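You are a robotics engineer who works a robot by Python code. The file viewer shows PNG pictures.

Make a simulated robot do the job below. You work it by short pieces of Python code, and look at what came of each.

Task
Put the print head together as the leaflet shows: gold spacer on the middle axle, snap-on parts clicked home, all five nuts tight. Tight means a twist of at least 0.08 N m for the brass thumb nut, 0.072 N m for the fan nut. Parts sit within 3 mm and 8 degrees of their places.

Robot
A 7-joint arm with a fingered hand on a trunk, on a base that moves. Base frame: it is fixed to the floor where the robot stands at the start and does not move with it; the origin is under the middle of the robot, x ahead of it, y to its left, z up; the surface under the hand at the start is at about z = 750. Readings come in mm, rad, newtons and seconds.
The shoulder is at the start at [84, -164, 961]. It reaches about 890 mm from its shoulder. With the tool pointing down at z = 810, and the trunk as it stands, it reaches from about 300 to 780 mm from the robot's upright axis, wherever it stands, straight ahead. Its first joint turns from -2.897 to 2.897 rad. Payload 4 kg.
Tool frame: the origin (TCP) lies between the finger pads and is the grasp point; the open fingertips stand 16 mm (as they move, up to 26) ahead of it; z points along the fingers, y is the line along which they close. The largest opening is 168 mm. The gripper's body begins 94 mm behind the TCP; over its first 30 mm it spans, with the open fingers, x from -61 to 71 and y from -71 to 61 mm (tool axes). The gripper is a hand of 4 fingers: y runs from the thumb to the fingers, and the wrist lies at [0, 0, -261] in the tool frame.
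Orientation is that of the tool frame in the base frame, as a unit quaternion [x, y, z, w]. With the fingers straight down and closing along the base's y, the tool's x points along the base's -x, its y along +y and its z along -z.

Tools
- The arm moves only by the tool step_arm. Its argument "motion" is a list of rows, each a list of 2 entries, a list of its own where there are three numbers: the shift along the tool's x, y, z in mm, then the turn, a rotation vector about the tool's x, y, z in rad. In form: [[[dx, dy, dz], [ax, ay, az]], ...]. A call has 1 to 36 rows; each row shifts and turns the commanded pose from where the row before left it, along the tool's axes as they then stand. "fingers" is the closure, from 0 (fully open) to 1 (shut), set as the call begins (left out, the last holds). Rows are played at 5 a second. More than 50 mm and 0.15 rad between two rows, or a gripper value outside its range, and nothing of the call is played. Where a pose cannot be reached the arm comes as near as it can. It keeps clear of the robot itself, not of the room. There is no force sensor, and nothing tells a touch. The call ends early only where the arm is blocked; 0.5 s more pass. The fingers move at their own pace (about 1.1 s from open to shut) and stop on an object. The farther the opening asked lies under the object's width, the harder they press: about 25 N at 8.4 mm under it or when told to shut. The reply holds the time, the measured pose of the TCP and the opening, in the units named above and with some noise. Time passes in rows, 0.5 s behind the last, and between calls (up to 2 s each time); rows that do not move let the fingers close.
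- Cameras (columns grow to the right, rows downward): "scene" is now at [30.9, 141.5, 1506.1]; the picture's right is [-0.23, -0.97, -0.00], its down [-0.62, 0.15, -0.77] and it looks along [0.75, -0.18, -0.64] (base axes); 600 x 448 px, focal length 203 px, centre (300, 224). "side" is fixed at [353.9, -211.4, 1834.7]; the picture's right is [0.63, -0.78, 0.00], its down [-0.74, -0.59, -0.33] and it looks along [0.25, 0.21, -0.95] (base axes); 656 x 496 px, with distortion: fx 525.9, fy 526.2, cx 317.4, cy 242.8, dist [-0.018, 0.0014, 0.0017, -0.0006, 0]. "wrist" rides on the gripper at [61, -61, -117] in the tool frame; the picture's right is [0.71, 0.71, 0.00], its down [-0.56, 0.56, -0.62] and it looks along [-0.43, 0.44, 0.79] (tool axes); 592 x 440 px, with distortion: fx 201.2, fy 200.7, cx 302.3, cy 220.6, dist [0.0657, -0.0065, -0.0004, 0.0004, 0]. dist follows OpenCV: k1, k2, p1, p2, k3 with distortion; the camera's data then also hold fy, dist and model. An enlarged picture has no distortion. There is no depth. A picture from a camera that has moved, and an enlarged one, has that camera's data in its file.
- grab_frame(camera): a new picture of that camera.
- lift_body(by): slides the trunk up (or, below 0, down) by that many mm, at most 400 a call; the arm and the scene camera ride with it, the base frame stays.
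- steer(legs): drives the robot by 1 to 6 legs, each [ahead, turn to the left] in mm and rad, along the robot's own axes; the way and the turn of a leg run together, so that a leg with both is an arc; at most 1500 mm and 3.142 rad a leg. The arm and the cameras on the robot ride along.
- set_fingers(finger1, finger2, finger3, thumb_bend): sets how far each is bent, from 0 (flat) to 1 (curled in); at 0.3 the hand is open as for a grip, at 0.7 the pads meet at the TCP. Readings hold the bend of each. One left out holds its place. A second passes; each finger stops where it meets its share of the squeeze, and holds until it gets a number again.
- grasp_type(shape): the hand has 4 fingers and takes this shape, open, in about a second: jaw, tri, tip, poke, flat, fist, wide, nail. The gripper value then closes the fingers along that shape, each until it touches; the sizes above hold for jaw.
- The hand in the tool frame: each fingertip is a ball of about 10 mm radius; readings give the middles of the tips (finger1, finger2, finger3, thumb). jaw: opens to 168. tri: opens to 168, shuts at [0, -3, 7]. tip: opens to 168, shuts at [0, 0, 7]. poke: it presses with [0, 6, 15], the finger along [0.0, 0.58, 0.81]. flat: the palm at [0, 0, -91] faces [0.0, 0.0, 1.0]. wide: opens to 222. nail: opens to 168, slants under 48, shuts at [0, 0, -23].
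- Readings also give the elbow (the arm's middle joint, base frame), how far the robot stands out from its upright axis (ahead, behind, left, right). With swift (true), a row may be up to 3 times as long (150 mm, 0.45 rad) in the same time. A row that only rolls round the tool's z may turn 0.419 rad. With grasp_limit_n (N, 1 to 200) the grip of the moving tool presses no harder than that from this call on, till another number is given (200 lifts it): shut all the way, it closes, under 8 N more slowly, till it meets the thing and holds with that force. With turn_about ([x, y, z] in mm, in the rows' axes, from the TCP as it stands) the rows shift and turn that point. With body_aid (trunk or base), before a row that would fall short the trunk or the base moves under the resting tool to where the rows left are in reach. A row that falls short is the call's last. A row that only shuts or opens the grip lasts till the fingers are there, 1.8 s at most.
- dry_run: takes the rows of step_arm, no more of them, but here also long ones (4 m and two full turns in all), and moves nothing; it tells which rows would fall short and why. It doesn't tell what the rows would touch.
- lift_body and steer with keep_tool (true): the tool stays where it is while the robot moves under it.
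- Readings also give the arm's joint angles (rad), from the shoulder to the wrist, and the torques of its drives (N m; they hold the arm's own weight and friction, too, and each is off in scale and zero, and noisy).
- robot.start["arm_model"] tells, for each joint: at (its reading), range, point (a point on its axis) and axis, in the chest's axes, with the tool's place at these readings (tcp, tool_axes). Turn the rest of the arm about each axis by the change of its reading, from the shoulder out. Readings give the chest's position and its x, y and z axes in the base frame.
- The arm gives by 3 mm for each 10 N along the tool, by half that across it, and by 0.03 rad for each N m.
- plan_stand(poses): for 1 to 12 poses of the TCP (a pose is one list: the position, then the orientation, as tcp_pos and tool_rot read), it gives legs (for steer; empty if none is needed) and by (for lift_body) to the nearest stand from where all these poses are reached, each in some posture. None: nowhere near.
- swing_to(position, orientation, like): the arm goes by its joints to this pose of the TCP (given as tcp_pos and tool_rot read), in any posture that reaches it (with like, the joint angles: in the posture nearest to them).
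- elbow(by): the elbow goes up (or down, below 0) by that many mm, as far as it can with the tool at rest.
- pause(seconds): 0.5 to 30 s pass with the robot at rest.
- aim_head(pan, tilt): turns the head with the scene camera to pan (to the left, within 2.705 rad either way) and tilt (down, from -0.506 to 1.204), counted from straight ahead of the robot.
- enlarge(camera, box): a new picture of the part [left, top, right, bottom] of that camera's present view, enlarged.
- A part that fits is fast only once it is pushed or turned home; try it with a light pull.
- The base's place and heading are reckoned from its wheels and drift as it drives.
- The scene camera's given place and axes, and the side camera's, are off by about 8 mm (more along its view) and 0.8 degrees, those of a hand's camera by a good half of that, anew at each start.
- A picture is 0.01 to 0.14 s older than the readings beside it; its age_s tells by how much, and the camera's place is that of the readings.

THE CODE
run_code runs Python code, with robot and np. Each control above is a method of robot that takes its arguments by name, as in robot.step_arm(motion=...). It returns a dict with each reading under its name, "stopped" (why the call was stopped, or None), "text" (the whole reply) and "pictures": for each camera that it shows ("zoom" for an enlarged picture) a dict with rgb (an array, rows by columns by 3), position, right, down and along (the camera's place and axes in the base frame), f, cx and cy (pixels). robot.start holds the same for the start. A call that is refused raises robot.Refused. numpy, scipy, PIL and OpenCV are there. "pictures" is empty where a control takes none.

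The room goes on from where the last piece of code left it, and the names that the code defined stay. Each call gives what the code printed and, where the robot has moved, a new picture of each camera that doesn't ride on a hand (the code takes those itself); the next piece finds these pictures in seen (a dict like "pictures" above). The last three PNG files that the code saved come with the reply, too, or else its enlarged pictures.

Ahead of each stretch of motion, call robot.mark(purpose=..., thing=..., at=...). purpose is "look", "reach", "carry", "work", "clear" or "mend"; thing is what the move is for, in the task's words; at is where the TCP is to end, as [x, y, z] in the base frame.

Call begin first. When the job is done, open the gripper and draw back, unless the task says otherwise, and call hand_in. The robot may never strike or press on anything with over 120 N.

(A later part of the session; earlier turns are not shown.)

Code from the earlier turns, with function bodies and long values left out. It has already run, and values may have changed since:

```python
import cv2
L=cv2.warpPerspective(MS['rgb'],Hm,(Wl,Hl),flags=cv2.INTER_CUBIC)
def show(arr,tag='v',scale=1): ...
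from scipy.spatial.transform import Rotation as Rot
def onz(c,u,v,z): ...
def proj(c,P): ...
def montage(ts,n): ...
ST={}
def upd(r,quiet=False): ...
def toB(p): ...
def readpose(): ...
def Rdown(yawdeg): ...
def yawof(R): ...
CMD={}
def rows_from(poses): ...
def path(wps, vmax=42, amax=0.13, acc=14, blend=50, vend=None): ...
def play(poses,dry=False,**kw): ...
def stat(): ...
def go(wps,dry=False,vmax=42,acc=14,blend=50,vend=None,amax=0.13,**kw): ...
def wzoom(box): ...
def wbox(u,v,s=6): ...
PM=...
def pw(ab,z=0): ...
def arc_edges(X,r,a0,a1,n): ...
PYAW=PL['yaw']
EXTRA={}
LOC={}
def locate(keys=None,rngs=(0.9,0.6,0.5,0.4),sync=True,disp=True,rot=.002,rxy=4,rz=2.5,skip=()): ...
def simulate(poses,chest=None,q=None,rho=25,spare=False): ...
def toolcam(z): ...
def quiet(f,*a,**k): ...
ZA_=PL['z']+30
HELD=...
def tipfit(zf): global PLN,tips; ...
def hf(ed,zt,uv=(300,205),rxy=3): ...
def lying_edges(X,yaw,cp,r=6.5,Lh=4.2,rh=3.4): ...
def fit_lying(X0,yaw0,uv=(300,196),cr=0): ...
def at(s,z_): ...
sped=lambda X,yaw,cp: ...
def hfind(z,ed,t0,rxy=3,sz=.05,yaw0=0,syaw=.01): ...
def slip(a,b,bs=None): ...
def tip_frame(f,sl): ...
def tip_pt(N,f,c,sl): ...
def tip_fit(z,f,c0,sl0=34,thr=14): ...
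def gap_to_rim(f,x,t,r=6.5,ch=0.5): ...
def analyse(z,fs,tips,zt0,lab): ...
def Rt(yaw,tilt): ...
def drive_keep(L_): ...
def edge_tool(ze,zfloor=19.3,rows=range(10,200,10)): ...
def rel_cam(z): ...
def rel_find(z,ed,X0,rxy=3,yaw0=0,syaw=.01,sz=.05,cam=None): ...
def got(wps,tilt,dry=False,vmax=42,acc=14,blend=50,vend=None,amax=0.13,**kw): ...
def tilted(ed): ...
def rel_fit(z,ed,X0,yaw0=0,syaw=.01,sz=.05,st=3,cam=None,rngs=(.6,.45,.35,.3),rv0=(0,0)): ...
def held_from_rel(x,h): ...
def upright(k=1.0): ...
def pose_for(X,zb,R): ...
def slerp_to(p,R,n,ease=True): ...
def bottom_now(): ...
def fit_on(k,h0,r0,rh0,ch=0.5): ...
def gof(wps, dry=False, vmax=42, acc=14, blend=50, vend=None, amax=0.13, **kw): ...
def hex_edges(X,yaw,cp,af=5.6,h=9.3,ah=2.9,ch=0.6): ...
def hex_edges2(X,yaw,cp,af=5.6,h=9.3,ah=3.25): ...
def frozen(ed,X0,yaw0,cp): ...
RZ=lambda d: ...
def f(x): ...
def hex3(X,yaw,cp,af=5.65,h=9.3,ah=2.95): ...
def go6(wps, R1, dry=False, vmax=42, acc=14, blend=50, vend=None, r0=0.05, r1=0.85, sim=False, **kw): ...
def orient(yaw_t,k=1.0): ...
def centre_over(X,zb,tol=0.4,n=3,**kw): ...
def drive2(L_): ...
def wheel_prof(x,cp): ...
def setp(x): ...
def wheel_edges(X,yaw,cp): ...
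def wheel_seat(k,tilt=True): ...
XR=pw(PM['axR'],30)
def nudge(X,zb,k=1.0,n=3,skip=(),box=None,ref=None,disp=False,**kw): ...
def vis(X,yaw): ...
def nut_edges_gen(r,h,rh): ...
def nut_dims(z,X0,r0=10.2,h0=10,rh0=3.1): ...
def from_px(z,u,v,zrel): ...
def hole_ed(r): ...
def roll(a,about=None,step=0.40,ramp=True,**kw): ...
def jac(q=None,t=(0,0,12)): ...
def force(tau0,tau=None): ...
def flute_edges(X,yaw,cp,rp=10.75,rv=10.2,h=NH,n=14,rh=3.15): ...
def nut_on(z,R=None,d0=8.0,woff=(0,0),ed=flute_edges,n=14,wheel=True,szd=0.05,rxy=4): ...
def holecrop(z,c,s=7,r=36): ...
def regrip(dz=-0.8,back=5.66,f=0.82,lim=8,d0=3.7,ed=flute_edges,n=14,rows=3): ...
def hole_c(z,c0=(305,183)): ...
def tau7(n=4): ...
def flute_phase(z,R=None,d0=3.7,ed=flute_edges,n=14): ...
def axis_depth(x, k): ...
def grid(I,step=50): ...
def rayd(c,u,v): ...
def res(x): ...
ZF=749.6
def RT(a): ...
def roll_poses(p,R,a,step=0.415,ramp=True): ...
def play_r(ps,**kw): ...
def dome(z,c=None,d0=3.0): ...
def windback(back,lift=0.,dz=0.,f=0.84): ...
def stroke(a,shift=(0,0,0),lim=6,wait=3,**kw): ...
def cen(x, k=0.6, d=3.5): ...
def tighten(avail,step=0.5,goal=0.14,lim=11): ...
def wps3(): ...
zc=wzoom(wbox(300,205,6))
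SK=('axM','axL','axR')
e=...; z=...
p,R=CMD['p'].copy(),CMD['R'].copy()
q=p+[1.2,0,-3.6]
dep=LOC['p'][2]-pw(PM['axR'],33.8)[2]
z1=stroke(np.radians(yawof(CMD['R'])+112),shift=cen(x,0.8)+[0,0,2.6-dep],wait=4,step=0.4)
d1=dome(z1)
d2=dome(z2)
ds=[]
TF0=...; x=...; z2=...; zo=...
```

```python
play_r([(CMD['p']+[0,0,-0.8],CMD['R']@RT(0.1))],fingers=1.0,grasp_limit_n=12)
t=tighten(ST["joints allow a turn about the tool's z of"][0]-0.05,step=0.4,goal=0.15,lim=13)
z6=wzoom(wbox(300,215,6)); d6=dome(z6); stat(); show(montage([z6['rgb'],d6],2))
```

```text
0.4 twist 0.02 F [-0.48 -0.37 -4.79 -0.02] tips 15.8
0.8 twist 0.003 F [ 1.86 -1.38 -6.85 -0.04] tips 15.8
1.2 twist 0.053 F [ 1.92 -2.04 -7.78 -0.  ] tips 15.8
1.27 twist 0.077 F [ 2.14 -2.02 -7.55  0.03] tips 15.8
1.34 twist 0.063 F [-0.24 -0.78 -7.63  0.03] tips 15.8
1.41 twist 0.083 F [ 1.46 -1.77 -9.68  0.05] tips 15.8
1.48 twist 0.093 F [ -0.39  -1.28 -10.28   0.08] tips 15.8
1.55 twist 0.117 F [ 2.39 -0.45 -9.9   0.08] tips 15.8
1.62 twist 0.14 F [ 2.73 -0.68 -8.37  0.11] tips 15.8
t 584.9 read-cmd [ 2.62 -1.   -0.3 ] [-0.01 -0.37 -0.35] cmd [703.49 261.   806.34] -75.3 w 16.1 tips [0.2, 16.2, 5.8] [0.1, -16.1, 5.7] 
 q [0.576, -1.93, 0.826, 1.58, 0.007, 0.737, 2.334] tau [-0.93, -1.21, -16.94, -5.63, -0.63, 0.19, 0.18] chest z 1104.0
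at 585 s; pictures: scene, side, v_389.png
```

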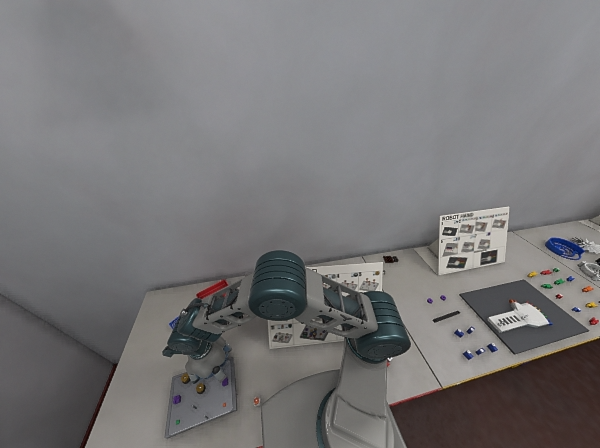

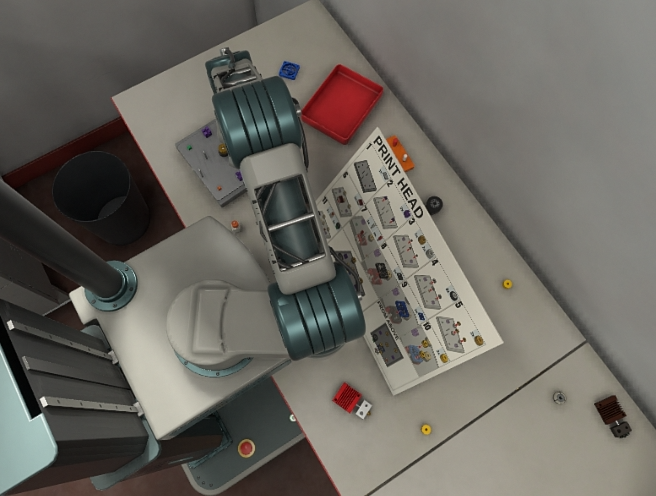

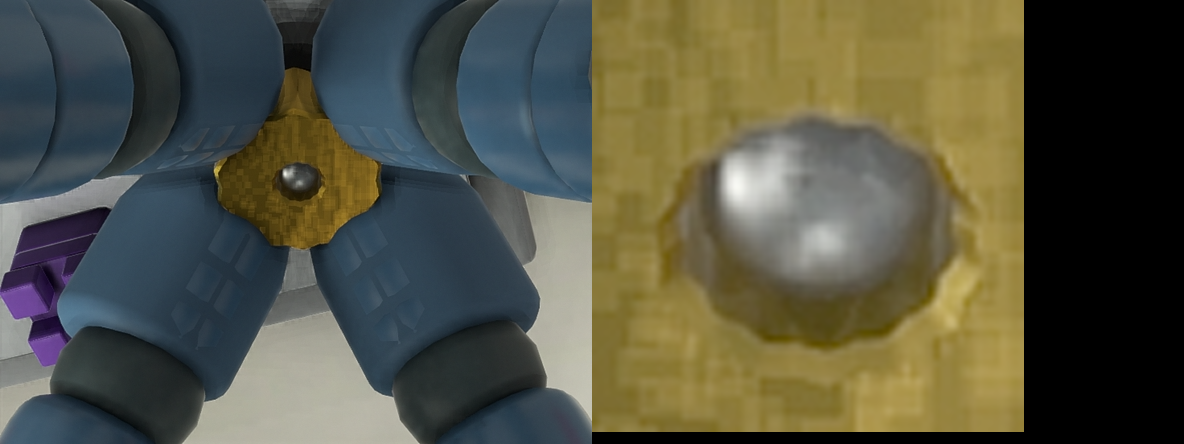

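```python
play_r([(CMD['p']+[0.4,0,-0.5],CMD['R']@RT(0.13))]); m,v=tau7(4); print(m-0.03,v,force(TF0).round(2),ST['grip_width'])
z7=wzoom(wbox(300,215,6)); show(montage([z6['rgb'],z7['rgb']],2)); show(L[560:1000,20:1290])
```

```text
0.19999999999999998 [0.21, 0.23, 0.24, 0.24] [-0.09 -1.26 -7.5   0.17] 16.0
at 587 s; pictures: scene, side, v_390.png, v_391.png
```

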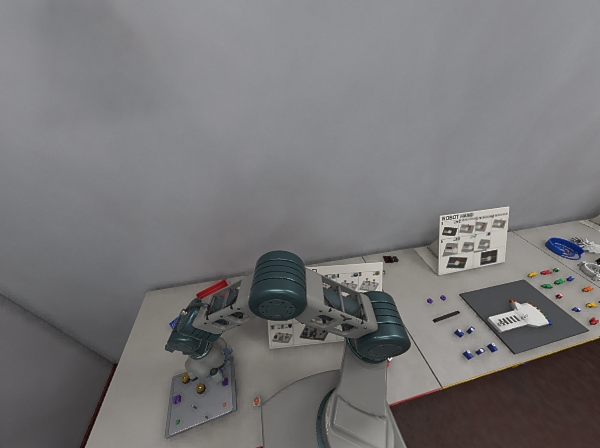

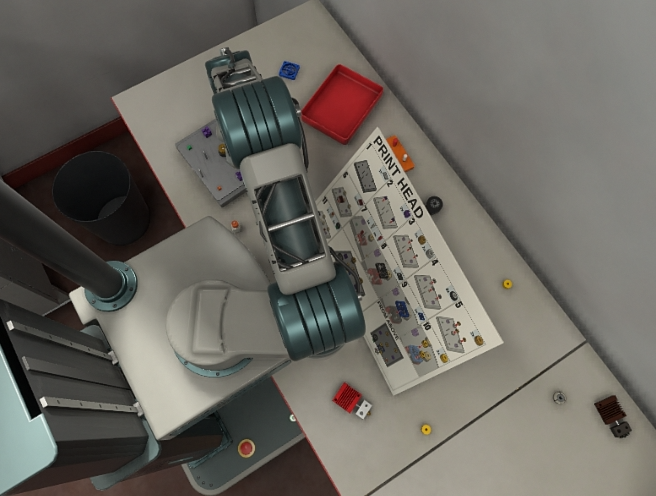

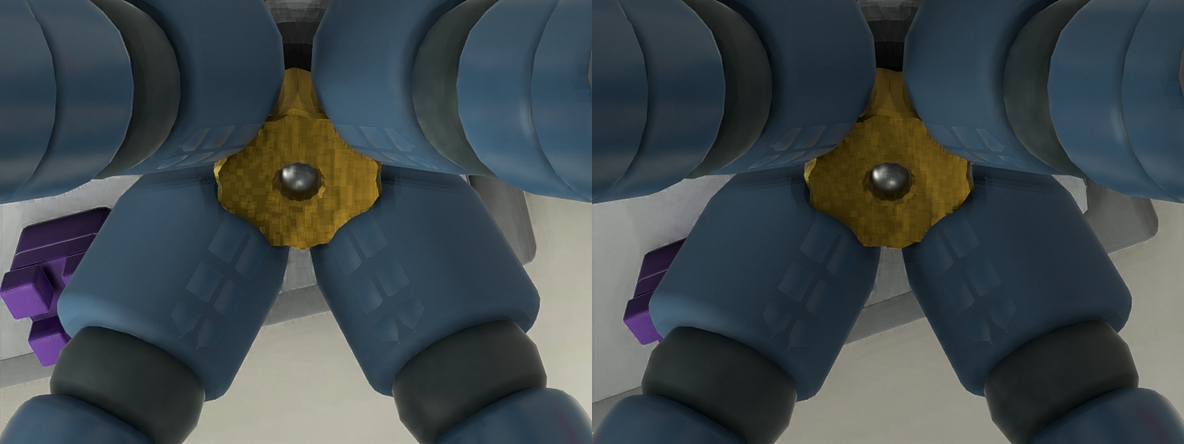

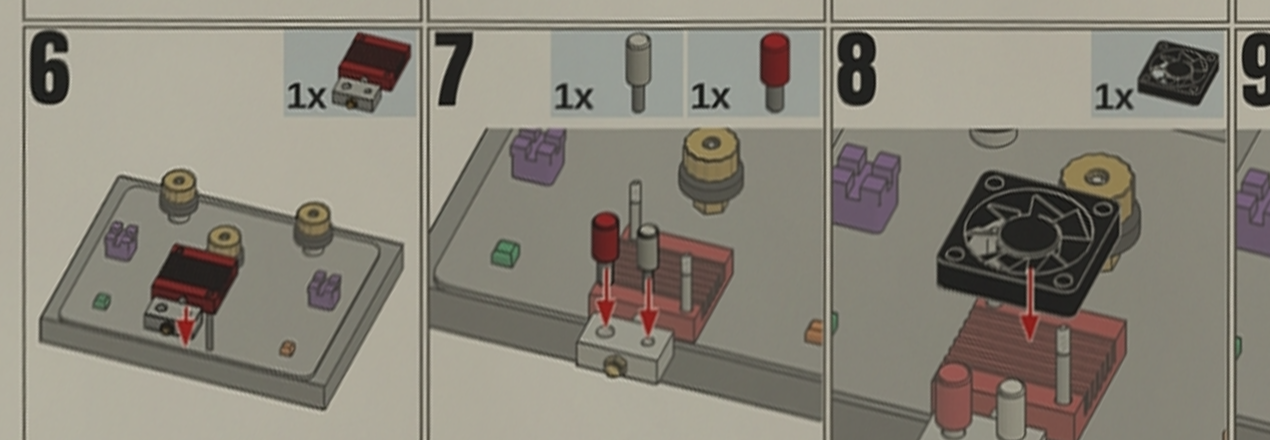

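```python
P0=np.r_[CMD['p'][:2],885]
robot.mark(purpose='clear',thing='third brass thumb nut',at=list(toB(P0)))
p,R=CMD['p'].copy(),CMD['R'].copy()
play([(p,R),(p+[0,0,1],R)]+slerp_to(p+[0,0,6],R,1),fingers=0.78)
zfin=wzoom(wbox(300,205,6))
go([(P0,-55)],vmax=32,acc=12)
HA,HB=np.array([415.2,-205.6]),np.array([449.2,-235.5]); HC=(HA+HB)/2; HYAW=np.degrees(np.arctan2(*(HB-HA)[::-1]))+135; print(HYAW)
ha=np.array([np.cos(np.radians(HYAW)),np.sin(np.radians(HYAW))]); HG=np.r_[HC-10*ha,767.]
robot.mark(purpose='reach',thing='hot end',at=list(toB(HG)))
drive2(-133)
upd(robot.grasp_type(shape='tip')); print(ST['fingertips'])
YH=HYAW-90
wps=[(np.array([520,60,880.]),-10),(np.r_[HG[:2]+[0,12],860],YH),(np.r_[HG[:2],800],YH)]
ps=path(wps,vmax=44,acc=12,blend=50,vend=5); print(len(ps)); simulate(ps+[(HG,Rdown(YH))],rho=40,spare=True); print(robot.dry_run(motion=rows_from(ps+[(HG,Rdown(YH))]))['text'])
show(zfin['rgb'])
```

```text
t 591.7 read-cmd [ 2.11 -0.28  0.64] [ 0.08 -0.48 -0.63] cmd [703.89 261.   885.  ] -55.0 w 37.4 tips [-0.6, 28.4, 6.5] [0.2, -28.7, 6.1] 
 q [0.574, -1.927, 0.649, 1.571, 0.009, 0.918, 1.981] tau [-0.27, -0.14, -13.77, -5.03, 0.0, -0.11, 0.02] chest z 1104.9
93.67122257385087
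base [188.6, 85.6, -0.336] [151.13 140.21]
t 593.2 read-cmd [ 2.11 -0.28  0.64] [ 0.08 -0.48 -0.63] cmd [581.33 305.14 884.92] -55.0 w 37.4 tips [-0.6, 28.4, 6.5] [0.2, -28.7, 6.1] 
 q [0.574, -1.927, 0.651, 1.571, 0.009, 0.918, 1.981] tau [-0.19, 0.01, -14.03, -5.29, 0.08, -0.05, 0.04] chest z 1105.0
[[120.8, -0.5, -10.3], [0.0, 91.3, 8.1], [-119.7, -0.1, -10.6], [-0.3, -93.4, 7.2]]
18
sim: end q [ 1.54 -1.35  0.59  2.34  0.    0.21 -0.59] err 0.0 min clearance (arm-leaf, arm-wall, hand-leaf, hand-wall) [151. 425.  21. 403.] at end [151. 447.  21. 403.]
every row is in reach
fingertips at the last pose, as now bent (base frame): [[422.0, -105.0, 777.0], [520.0, -221.0, 760.0], [435.0, -346.0, 777.0], [336.0, -231.0, 760.0]]
at 594 s; pictures: scene, side, v_392.png
```

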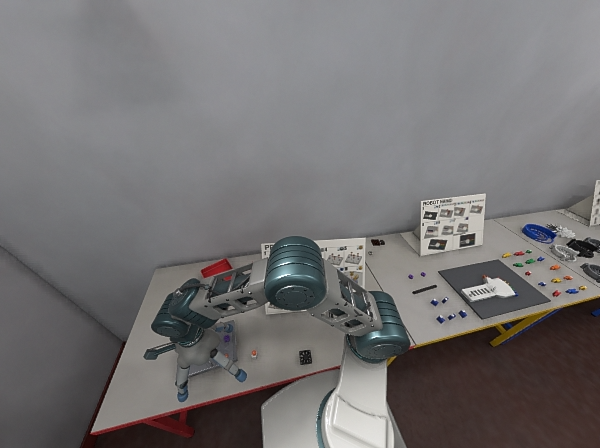

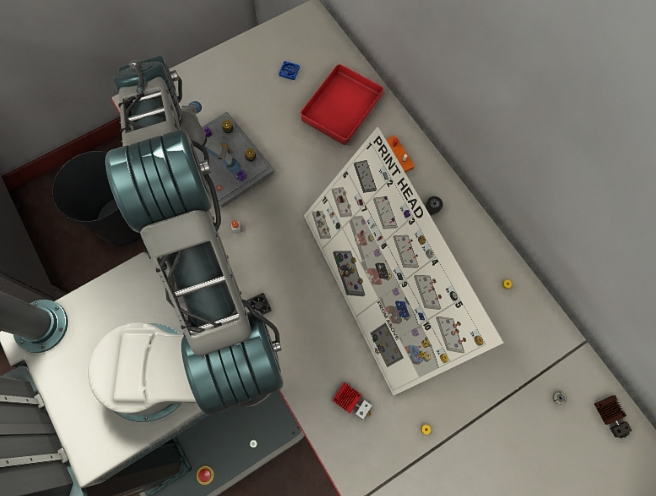

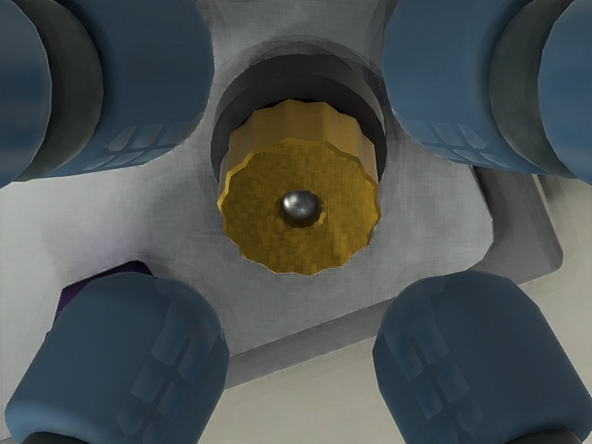

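```python
play(ps,fingers=0.665,grasp_limit_n=12); stat(); print(ST['fingertips']); TF0=np.array(ST['joint torques'])
w=robot.grab_frame(camera='wrist')['pictures']['wrist']; z=wzoom(wbox(296,182,5))
show(montage([w['rgb'],cv2.resize(grid(z['rgb']),None,fx=2,fy=2,interpolation=cv2.INTER_CUBIC)],2))
```

```text
t 598.1 read-cmd [-3.19 -0.03  0.72] [ 0.31 -0.41 -0.27] cmd [ 432.84 -230.53  800.  ] 3.7 w 55.3 tips [0.0, 38.2, 7.2] [0.0, -36.8, 7.1] 
 q [1.714, -1.524, 0.496, 2.272, -0.007, 0.372, -0.583] tau [0.19, 0.24, -9.88, -2.51, 0.11, -0.02, -0.02] chest z 1102.3
[[123.6, -0.1, -13.0], [0.0, 38.2, 7.2], [-124.1, 0.0, -12.5], [0.0, -36.8, 7.1]]
at 598 s; pictures: scene, side
```

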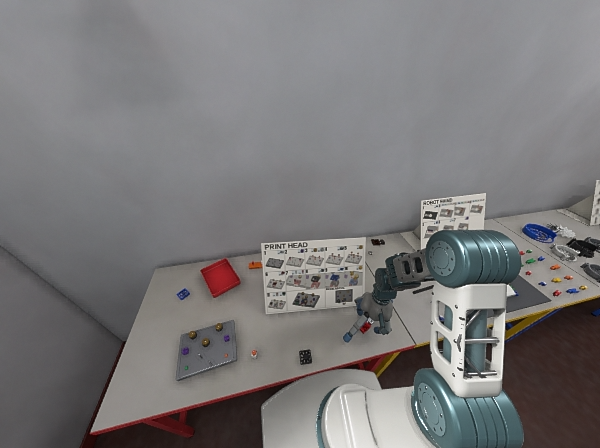

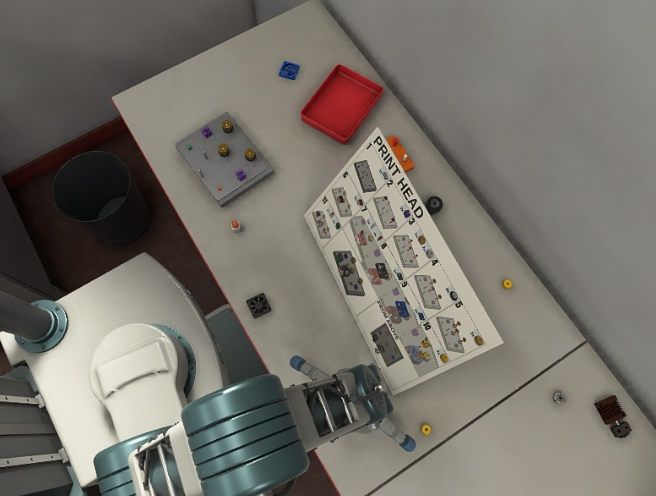

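```python
show(w['rgb']); show(cv2.resize(grid(z['rgb']),None,fx=2,fy=2,interpolation=cv2.INTER_CUBIC))
```

```text
at 598 s; pictures: v_394.png, v_395.png
```

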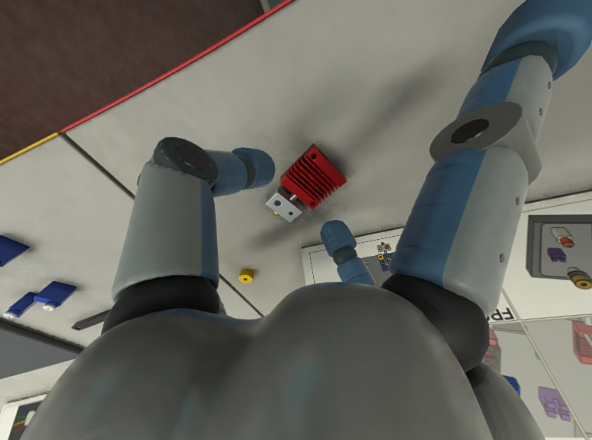

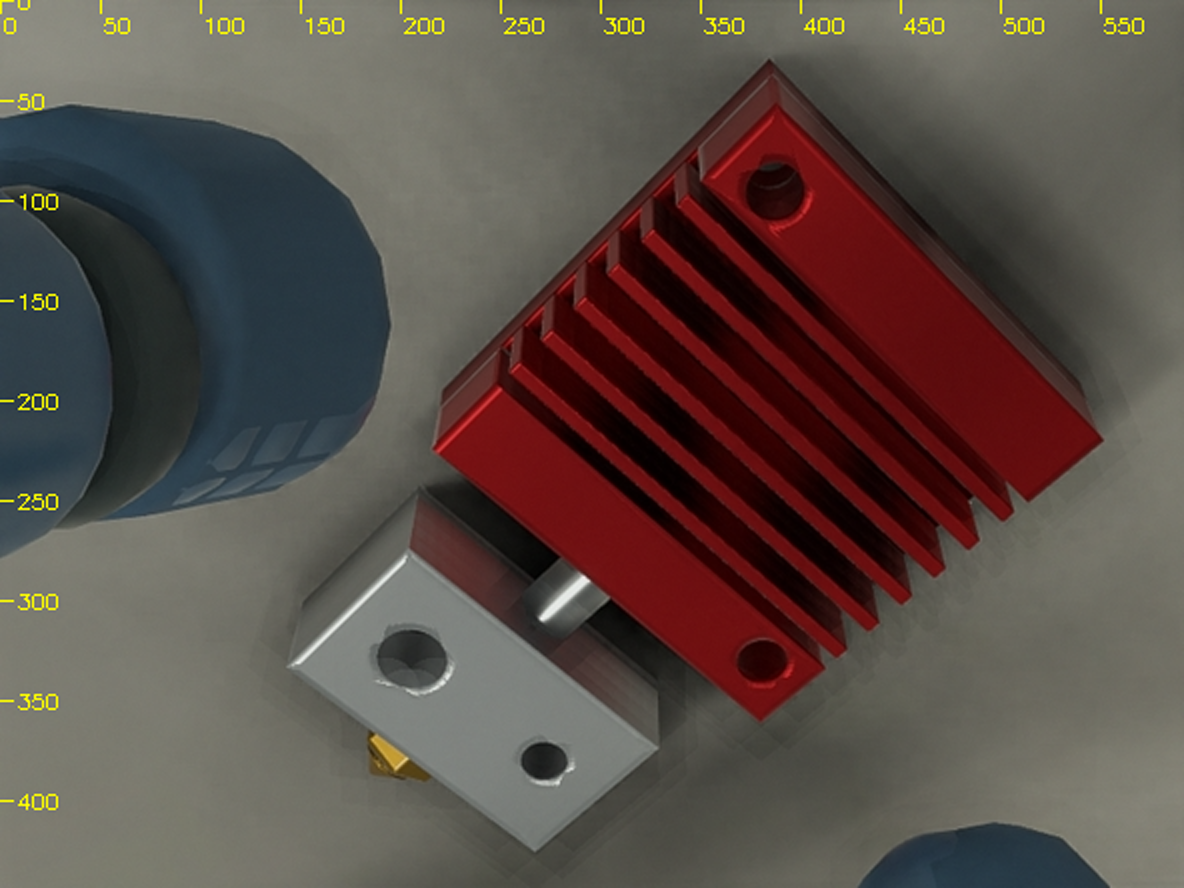

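```python
c=rel_cam(z); px=dict(A=(387.5,95),B=(381,330),H=(206,329),T=(272,380),C1=(389,52.5),C2=(551.5,219),C3=(380.5,360.5),C4=(216.5,224),K1=(204.5,275),K2=(329.5,373.5),K3=(267.5,426),K4=(144.5,332.5))
from scipy.optimize import brentq
zt=brentq(lambda zz:np.linalg.norm(onz(c,*px['A'],zz)-onz(c,*px['B'],zz))-45.25,-60,-20); print('top rel',zt,'abs by reading',zt+readpose()[0][2])
for zz in (zt,ZF+12-readpose()[0][2]):
    Pp={k:onz(c,*v,zz) for k,v in px.items()}; C=(Pp['A']+Pp['B'])/2; yw=np.degrees(np.arctan2(*(Pp['B']-Pp['A'])[1::-1]))+135; Rh=RZ(yw)
    print(round(zz,1),'centre',C,'yaw',yw); print({k:(Rh.T@(v-C))[:2].round(1) for k,v in Pp.items()})
    for k,uv in (('C1',(384.5,30)),('K1',(210,243))):
        hs=np.arange(6,18,.1); d=[np.linalg.norm(proj(c,Pp[k]-[0,0,h])-uv) for h in hs]; print(k,'height',hs[np.argmin(d)].round(1),min(d).round(1))
```

```text
top rel -40.335054618746696 abs by reading 760.3817115098533
-40.3 centre [  4.54  10.59 -40.34] yaw 94.12938429116795
{'A': array([16., 16.]), 'B': array([-16., -16.]), 'H': array([-39.1,   7.9]), 'T': array([-39.1,  -9.1]), 'C1': array([20.9, 20.8]), 'C2': array([ 21.1, -20.8]), 'C3': array([-20.9, -21. ]), 'C4': array([-21.1,  20.8]), 'K1': array([-30.4,  15.7]), 'K2': array([-30. , -16.1]), 'K3': array([-48.2, -16.2]), 'K4': array([-47.9,  15.8])}
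C1 height 11.9 0.9
K1 height 12.4 0.6
-39.1 centre [  4.04  10.93 -39.12] yaw 94.12938429116794
{'A': array([15.9, 15.9]), 'B': array([-15.9, -15.9]), 'H': array([-38.8,   7.9]), 'T': array([-38.8,  -9. ]), 'C1': array([20.7, 20.6]), 'C2': array([ 20.9, -20.6]), 'C3': array([-20.7, -20.8]), 'C4': array([-20.9,  20.7]), 'K1': array([-30.2,  15.6]), 'K2': array([-29.8, -16. ]), 'K3': array([-47.8, -16.1]), 'K4': array([-47.5,  15.7])}
C1 height 11.9 0.9
K1 height 12.3 0.6
at 598 s; pictures: none, as the robot has not moved
```

```python
def seg(A,B,n,m=0.12):
    A,B=np.array(A,float),np.array(B,float); t=(B-A)/np.linalg.norm(B-A); return np.array([A+(B-A)*s for s in np.linspace(m,1-m,n)]),np.tile(t,(n,1))
def circ(c,r,n):
    q=arc_edges(np.array(c,float),r,0,2*np.pi*(1-1/n),n); return q[0],q[1]
HOTP=[seg((21,-21,-.3),(21,21,-.3),7),seg((-21,-21,-.2),(-21,21,-.2),9),seg((13,-21,-.2),(21,-21,-.2),3,.2),seg((-13,-21,-.2),(-21,-21,-.2),3,.2),
      seg((-48,-16,-.2),(-48,16,-.2),8),seg((-48,-16,-.2),(-30,-16,-.2),5),seg((-30,-16,-.3),(-30,16,-.3),8),seg((-48,16,-11.8),(-30,16,-11.8),5),seg((-21,21,-11.8),(21,21,-11.8),9),seg((21,-21,-11.8),(21,21,-11.8),7),
      circ((16,16,0),2.5,10),circ((-16,-16,0),2.5,10),circ((-39,8,0),3.5,12),circ((-39,-9,0),2.4,10)]
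HOTP=(np.concatenate([q[0] for q in HOTP]),np.concatenate([q[1] for q in HOTP]))
def hot_edges(X,yaw,cp):
    Rm=RZ(yaw); return X+HOTP[0]@Rm.T,HOTP[1]@Rm.T,np.ones(len(HOTP[0]),bool)
x,im=rel_fit(z,hot_edges,[4.54,10.59,-40.3],yaw0=94.1,syaw=1,sz=1,st=0.3,rngs=(.5,.4,.3))
p=CMD['p'].copy(); d=np.r_[x[:2]-11*RZ(x[3])[:2,0],x[2]+6.2]; R1=Rdown(x[3]-90); print(d)
play([(p+[d[0]*a,d[1]*a,d[2]*b],R1) for a,b in ((.35,.15),(.75,.42),(1,.72),(1,.92),(1,1))]); stat(); print(force(TF0).round(2))
z2=wzoom(wbox(296,198,5)); x2,im2=rel_fit(z2,hot_edges,x[:3]-d,yaw0=x[3],syaw=1,sz=1,st=0.3,rngs=(1.5,1,.6,.4,.3)); show(montage([im,im2,z2['rgb']],3))
```

```text
rel [  4.5   10.6  -39.73  94.15  -0.04   0.54] n 103 rms 0.61
[  5.3   -0.37 -33.53]
t 599.4 read-cmd [-1.38  1.49 -0.85] [ 0.31 -0.41 -0.84] cmd [ 438.14 -230.9   766.47] 4.2 w 55.4 tips [0.0, 38.2, 7.2] [0.0, -36.8, 7.1] 
 q [1.682, -1.506, 0.625, 2.241, -0.005, 0.274, -0.569] tau [0.39, 0.52, -10.38, -1.95, 0.22, -0.21, -0.03] chest z 1102.4
[ 0.28  0.28 -0.02 -0.01]
rel [-1.85 10.02 -5.46 94.6  -0.27  0.6 ] n 103 rms 0.75
at 599 s; pictures: scene, side, v_396.png
```

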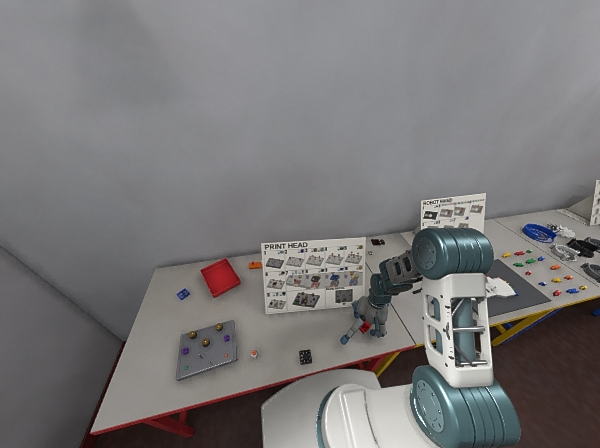

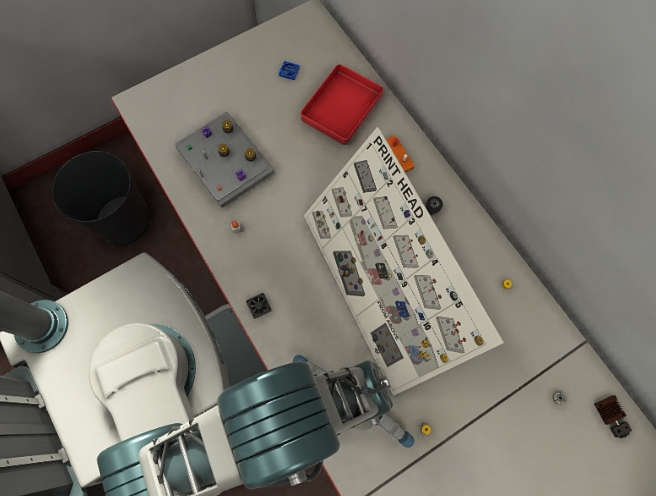

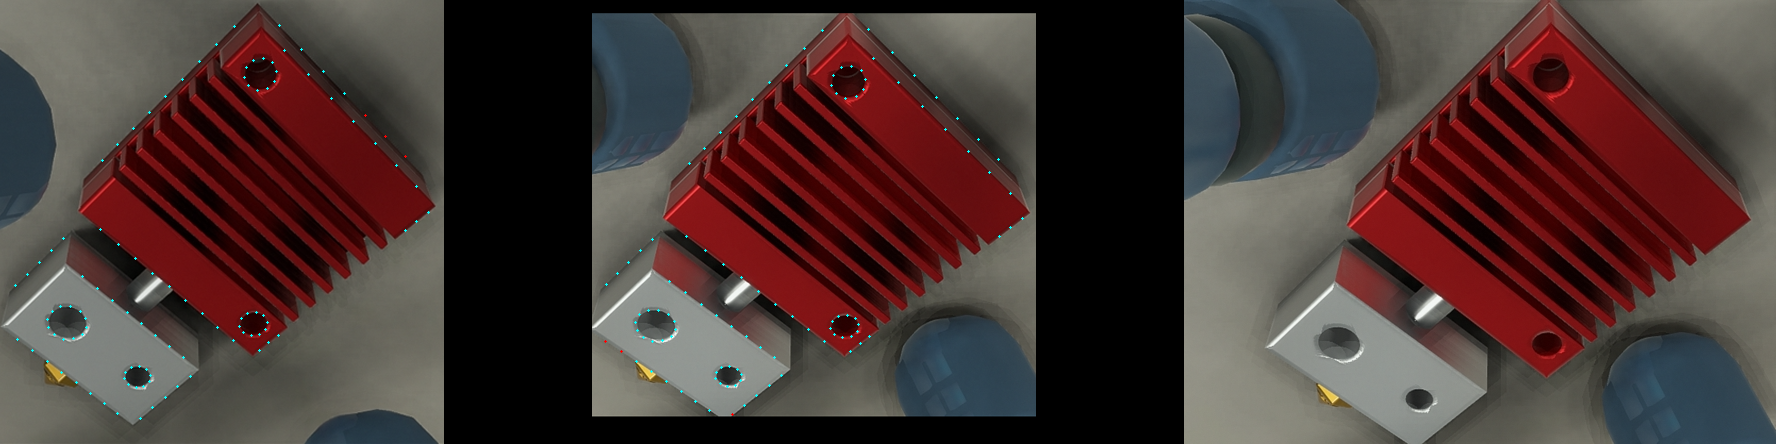

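```python
p=CMD['p']+[-0.9,-0.6,0.2]
play(slerp_to(p,CMD['R'],2)+[(p,CMD['R'])]*2,fingers=1.0,grasp_limit_n=10); stat(); print(ST['fingertips'],force(TF0).round(2))
za=wzoom(wbox(296,198,5)); xa,ima=rel_fit(za,hot_edges,[-0.9,10.8,-5.6],yaw0=94.5,syaw=1,sz=1,st=1,rngs=(1.5,1,.6,.4,.3))
robot.mark(purpose='carry',thing='hot end',at=list(toB(pw((-66,0),18))))
play([(p+[0,0,d],CMD['R']) for d in (1.5,4,7.5,12)]); stat(); print(ST['fingertips'],force(TF0).round(2))
zb=wzoom(wbox(296,198,5)); xb,imb=rel_fit(zb,hot_edges,xa[:3],yaw0=xa[3],syaw=1,sz=1,st=4,rngs=(1.5,1,.6,.4,.3)); show(montage([ima,imb,zb['rgb']],3))
```

```text
t 601.6 read-cmd [-2.58  2.38 -0.25] [ 0.31 -0.41 -0.84] cmd [ 437.24 -231.5   766.67] 4.2 w 38.7 tips [-0.4, 29.2, 5.5] [-0.1, -27.0, 6.4] 
 q [1.686, -1.506, 0.625, 2.244, -0.005, 0.271, -0.571] tau [-0.3, -0.13, -10.92, -2.38, 0.04, 0.03, 0.01] chest z 1102.3
[[105.3, 0.3, 2.1], [-0.4, 29.2, 5.5], [-102.8, 0.0, 3.4], [-0.1, -27.0, 6.4]] [ 0.22 -0.53 -3.19  0.03]
rel [-1.34 10.36 -4.93 94.72 -0.33  0.49] n 98 rms 0.83
t 602.7 read-cmd [-0.98  0.47 -1.45] [ 0.16 -0.57 -0.84] cmd [ 437.24 -231.5   778.67] 4.2 w 38.7 tips [-0.4, 29.2, 5.5] [-0.1, -27.0, 6.4] 
 q [1.682, -1.503, 0.581, 2.253, -0.005, 0.304, -0.572] tau [-0.74, 0.35, -10.37, -2.75, 0.0, 0.12, 0.01] chest z 1102.3
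[[96.8, 0.2, 5.2], [-0.4, 29.2, 5.5], [-97.9, -0.3, 5.3], [-0.1, -27.0, 6.4]] [-0.04 -0.47 -2.18  0.03]
rel [-1.5  10.43 -4.73 94.75 -0.26  0.63] n 95 rms 0.68
at 603 s; pictures: scene, side, v_397.png
```

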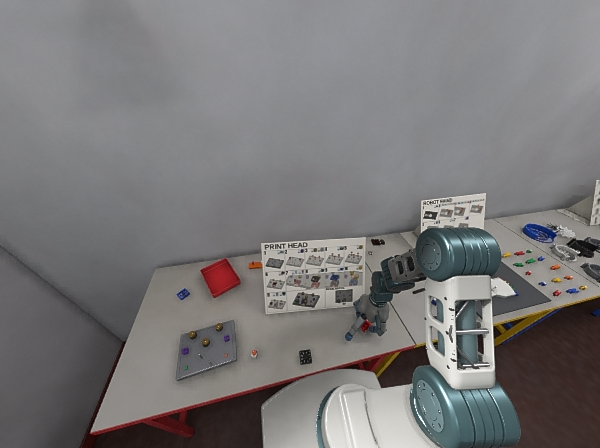

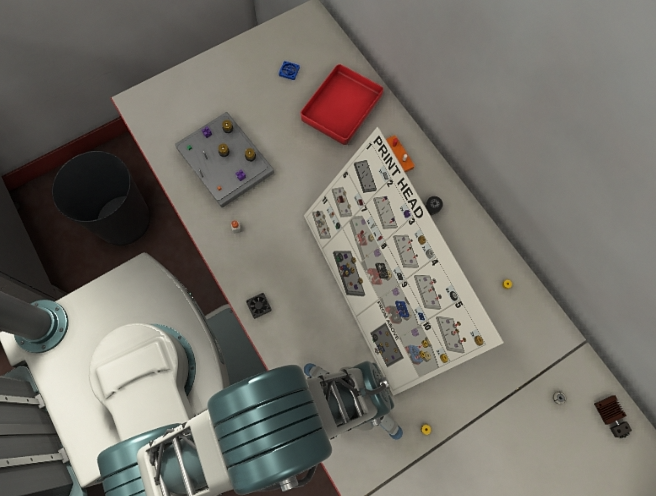

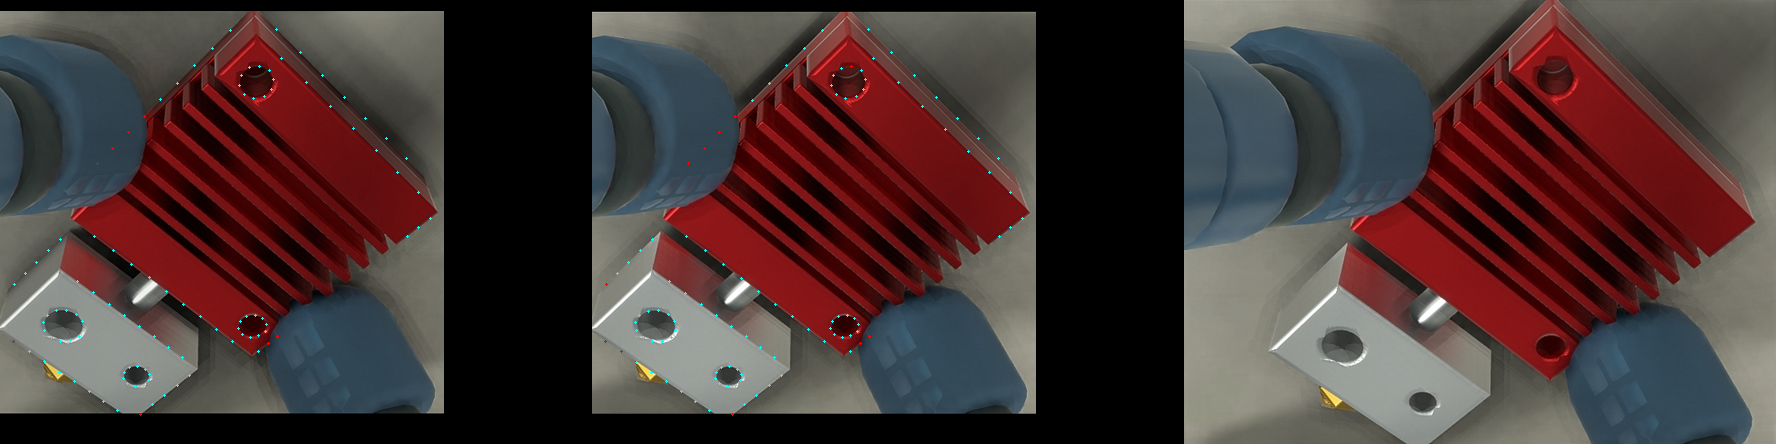

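```python
held_from_rel(np.r_[xb[:4],0,0],12.0)
XS=pw((-55,0),39); ZS=XS[2]; R1=orient(PYAW); tp=pose_for(XS,ZS+8,R1); y1=yawof(R1); print(y1,tp); p=CMD['p']; y0=yawof(CMD['R'])
wps=[(np.r_[p[:2]+[0,8],865],y0),(np.array([510,40,868.]),-15),(np.r_[tp[:2],865],y1),(tp,y1)]
ps=path(wps,vmax=36,acc=8,blend=50,vend=3,amax=0.13); print(len(ps)); simulate(ps,rho=30,spare=True); print(robot.dry_run(motion=rows_from(ps))['text'])
play(ps); stat(); TF0=np.array(ST['joint torques']); print(ST['fingertips'])
w=robot.grab_frame(camera='wrist')['pictures']['wrist']; zc=wzoom(wbox(296,198,5))
xc,imc=rel_fit(zc,hot_edges,CMD['R']@HELD['top'],yaw0=PYAW,syaw=1,sz=1,st=4,rngs=(1.5,1,.6,.4,.3)); show(montage([w['rgb'],zc['rgb'],imc],3))
```

```text
-104.67645411928653 [610.78 329.25 837.54]
27
sim: end q [ 0.7  -2.01  0.95  1.2   0.    0.99  2.8 ] err 0.0 min clearance (arm-leaf, arm-wall, hand-leaf, hand-wall) [157. 420.  30. 365.] at end [277. 420. 208. 365.]
every row is in reach
fingertips at the last pose, as now bent (base frame): [[706.0, 307.0, 835.0], [605.0, 304.0, 833.0], [518.0, 358.0, 834.0], [620.0, 358.0, 833.0]]
t 608.5 read-cmd [ 2.54 -2.2   1.24] [ 0.25 -0.27 -0.42] cmd [610.78 329.25 837.54] -104.7 w 38.7 tips [0.5, 28.1, 6.5] [-0.1, -27.0, 6.4] 
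 q [0.545, -1.873, 0.859, 1.388, 0.003, 0.888, 2.822] tau [0.11, 0.04, -15.59, -5.17, 0.12, -0.13, -0.01] chest z 1107.0
[[96.8, 0.2, 5.2], [0.5, 28.1, 6.5], [-97.9, -0.3, 5.3], [-0.1, -27.0, 6.4]]
rel [ 10.24  -2.19  -4.87 -14.17   0.35   0.25] n 97 rms 0.84
at 608 s; pictures: scene, side, v_398.png
```

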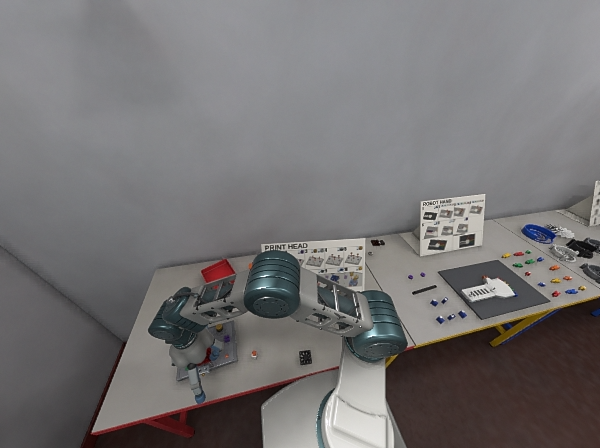

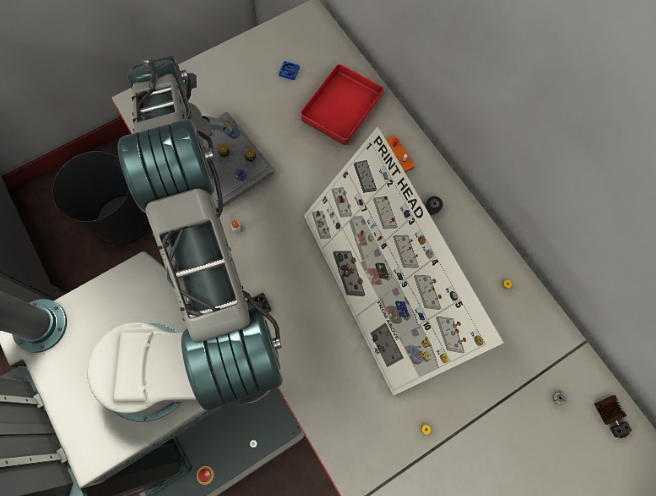

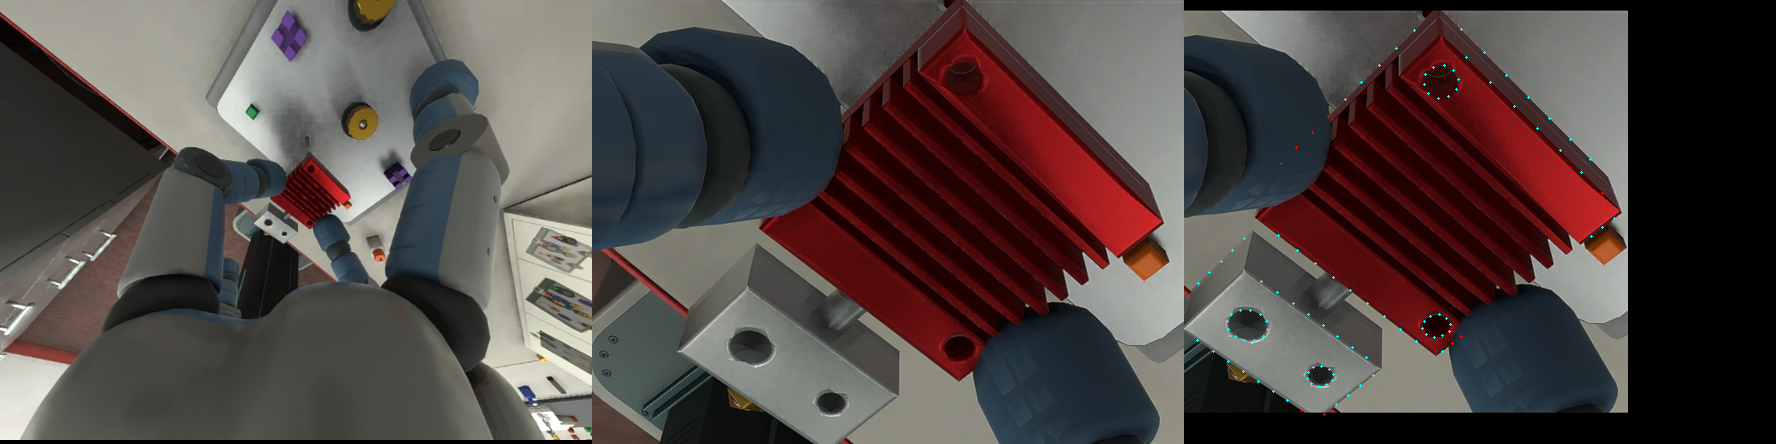

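```python
def nutfeat(k):
    X=pw(PM[k],30.9)
    def ed(cp):
        d=(cp-X)[:2]; a=np.arctan2(d[1],d[0])
        parts=[arc_edges(X-[0,0,.1],3.2,0,2*np.pi*(1-1/14),14),arc_edges(X-[0,0,.3],10.35,a+1.5,a+2*np.pi-1.5,22)]
        P=np.concatenate([q[0] for q in parts]); return P,np.concatenate([q[1] for q in parts]),np.ones(len(P),bool)
    return X,ed
for k in 'MLR': EXTRA['nut'+k]=nutfeat('ax'+k)
held_from_rel(np.r_[xc[:4],0,0],12.0)
SK=('axM','axL','axR','stB'); LOC['bias']=np.array([-2.5,0,0]); locate(sync=False,disp=True,rxy=7,skip=SK)
def part_yaw(): d=LOC['R']@HELD['xdir']; return np.degrees(np.arctan2(d[1],d[0]))
print('off',bottom_now()-XS,'yaw err',part_yaw()-PYAW)
```

```text
sight [608.77 326.94 838.34] yaw -105.17 tilt [0.16 0.25] | -cmd [-2.01 -2.31  0.8 ] -0.49 | -read [-4.55 -0.11 -0.44] 
   fix [-3.07 -0.18  0.41 -0.01  0.08 -0.2 ] sd [0.25 0.2  0.11] {'stA': 36, 'pegG': 30, 'pegO': 29, 'clipL': 48, 'nutM': 30, 'nutR': 2} rms 0.85
off [-2.1  -2.57  8.69] yaw err -0.5828165763117727
at 608 s; pictures: loc_399.png
```

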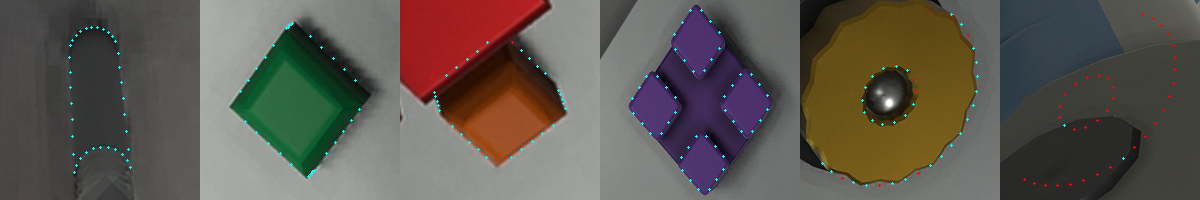

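```python
def part_state(ed,box,st=4,show_=False):
    z=wzoom(box); d=CMD['R']@HELD['xdir']; a=CMD['R']@HELD['axis']; rv0=np.degrees(np.cross([0,0,1.],a))[:2]
    x,im=quiet(rel_fit,z,ed,CMD['R']@HELD['top'],yaw0=np.degrees(np.arctan2(d[1],d[0])),syaw=1,sz=HELD.get('sz',.5),st=st,rngs=(1.0,.6,.4,.3),rv0=tuple(rv0))
    held_from_rel(x,HELD['h']); return z,im,x
def report(X,yaw_t):
    a=LOC['R']@HELD['axis']; print('off',(bottom_now()-X).round(2),'yaw',round((part_yaw()-yaw_t+180)%360-180,2),'lean',np.degrees(a[:2]).round(1),'rms',round(LOC['rms'],2),'F',force(TF0).round(2),'in hand',HELD['top'].round(2))
def align(X,zb,yaw_t,ed,box,k=0.85,kr=0.9,kt=0.0,n=3,skip=(),**kw):
    a=LOC['R']@HELD['axis']; dR=RZ(-((part_yaw()-yaw_t+180)%360-180)*kr)@Rot.from_rotvec(np.cross(a,[0,0,1.])*kt).as_matrix()
    tp=pose_for(X,zb,dR@LOC['R']); p=LOC['p'].copy(); CMD['p']=p.copy(); R=CMD['R']; e=tp-p; rv=Rot.from_matrix(dR).as_rotvec()
    aa=np.minimum(1,np.arange(1,n+1)/max(1,n-1)); bb=np.sin(np.arange(1,n+1)/n*np.pi/2)
    play([(p+np.r_[e[:2]*k*s,e[2]*t],Rot.from_rotvec(rv*s).as_matrix()@R) for s,t in zip(aa,bb)],**kw)
    quiet(locate,sync=False,disp=False,skip=skip); z,im,x=part_state(ed,box); report(X,yaw_t); return z,im
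SK=('axM','axL','axR','stB','nutR','pegO'); HBX=wbox(296,198,5)
z,im=align(XS,ZS+1.6,PYAW,hot_edges,HBX,skip=SK); show(montage([z['rgb'],im],2))
```

```text
off [ 0.53 -0.57  1.56] yaw -0.44 lean [-0.1  0.3] rms 0.9 F [ 0.33 -0.22 -0.01  0.02] in hand [10.47 -0.47  4.84]
at 609 s; pictures: scene, side, loc_400.png, v_401.png
```

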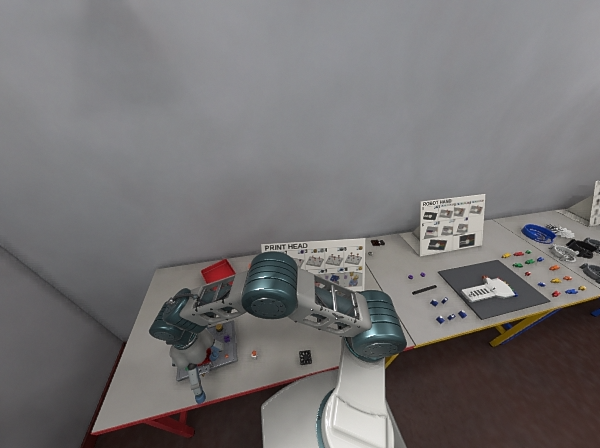

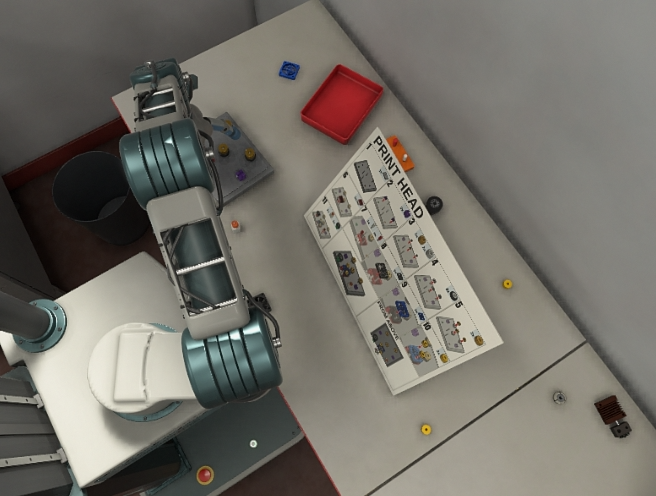

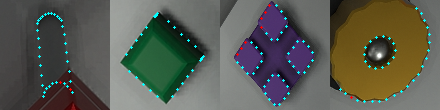

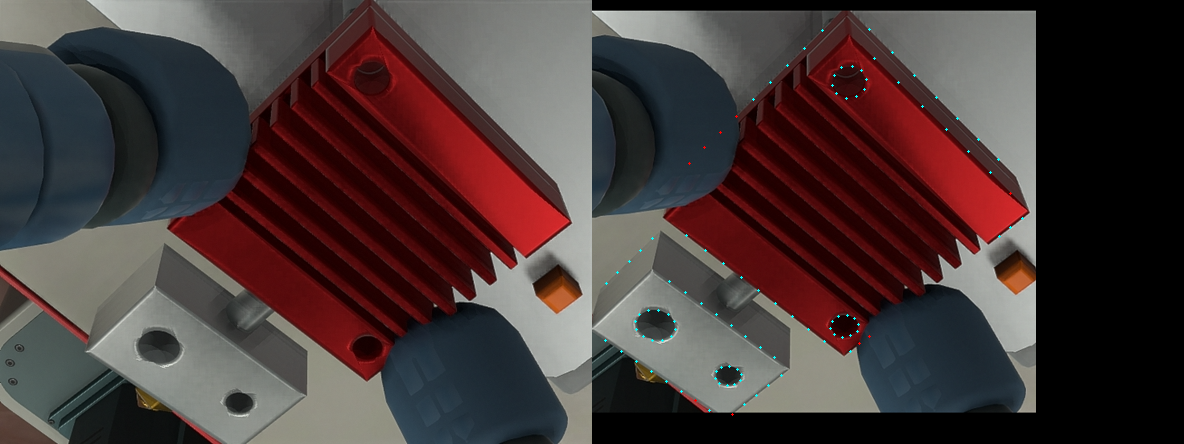

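```python
SK=('axM','axL','axR','stB','nutR','stA')
z,im=align(XS,ZS-1.5,PYAW,hot_edges,HBX,skip=SK,k=0.8); show(montage([z['rgb'],im],2))
```

```text
off [-0.39 -0.47 -1.47] yaw -0.11 lean [-0.6 -0.3] rms 0.88 F [0.74 0.07 0.17 0.03] in hand [10.47 -0.67  4.66]
at 610 s; pictures: scene, side, loc_402.png, v_403.png
```

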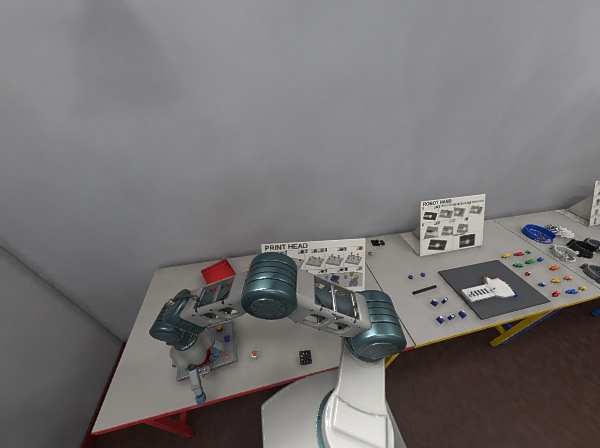

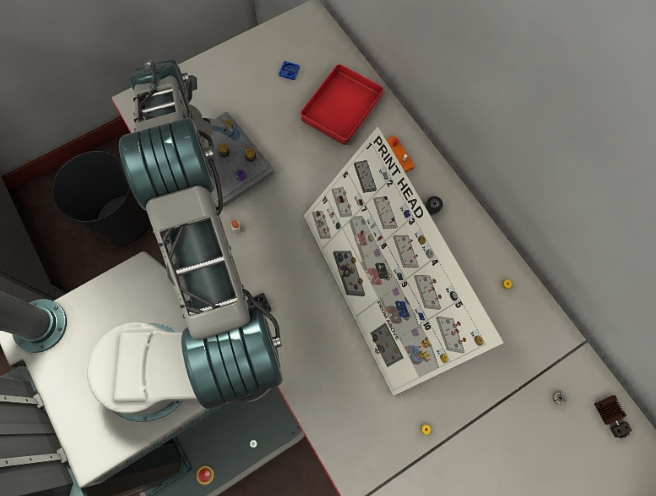

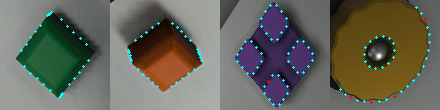

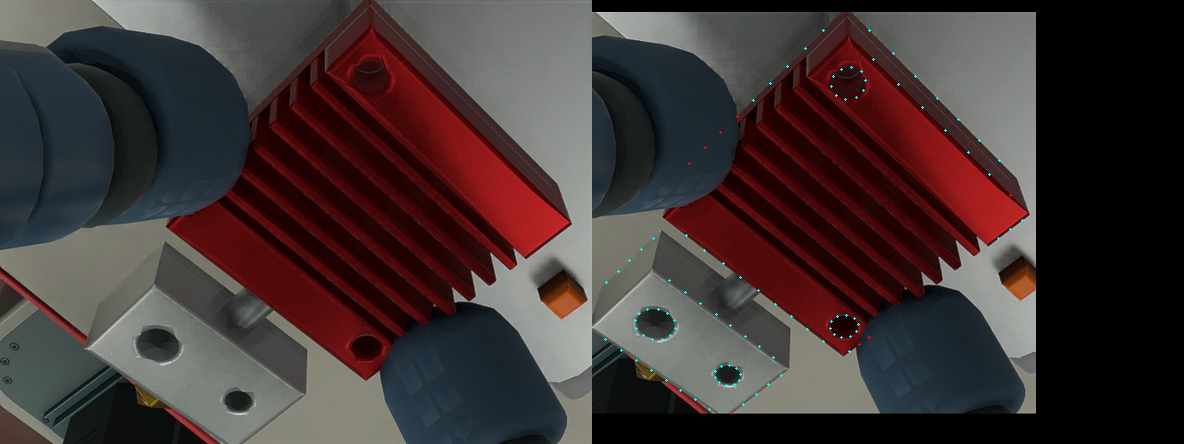

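```python
z,im=align(XS,ZS-4,PYAW,hot_edges,HBX,skip=SK,k=0.9); show(montage([z['rgb'],im],2))
```

```text
off [ 0.05  0.35 -5.37] yaw -0.1 lean [-0.  -0.3] rms 0.94 F [ 0.5  -0.2  -0.04  0.04] in hand [10.48 -0.65  4.75]
at 611 s; pictures: scene, side, loc_404.png, v_405.png
```

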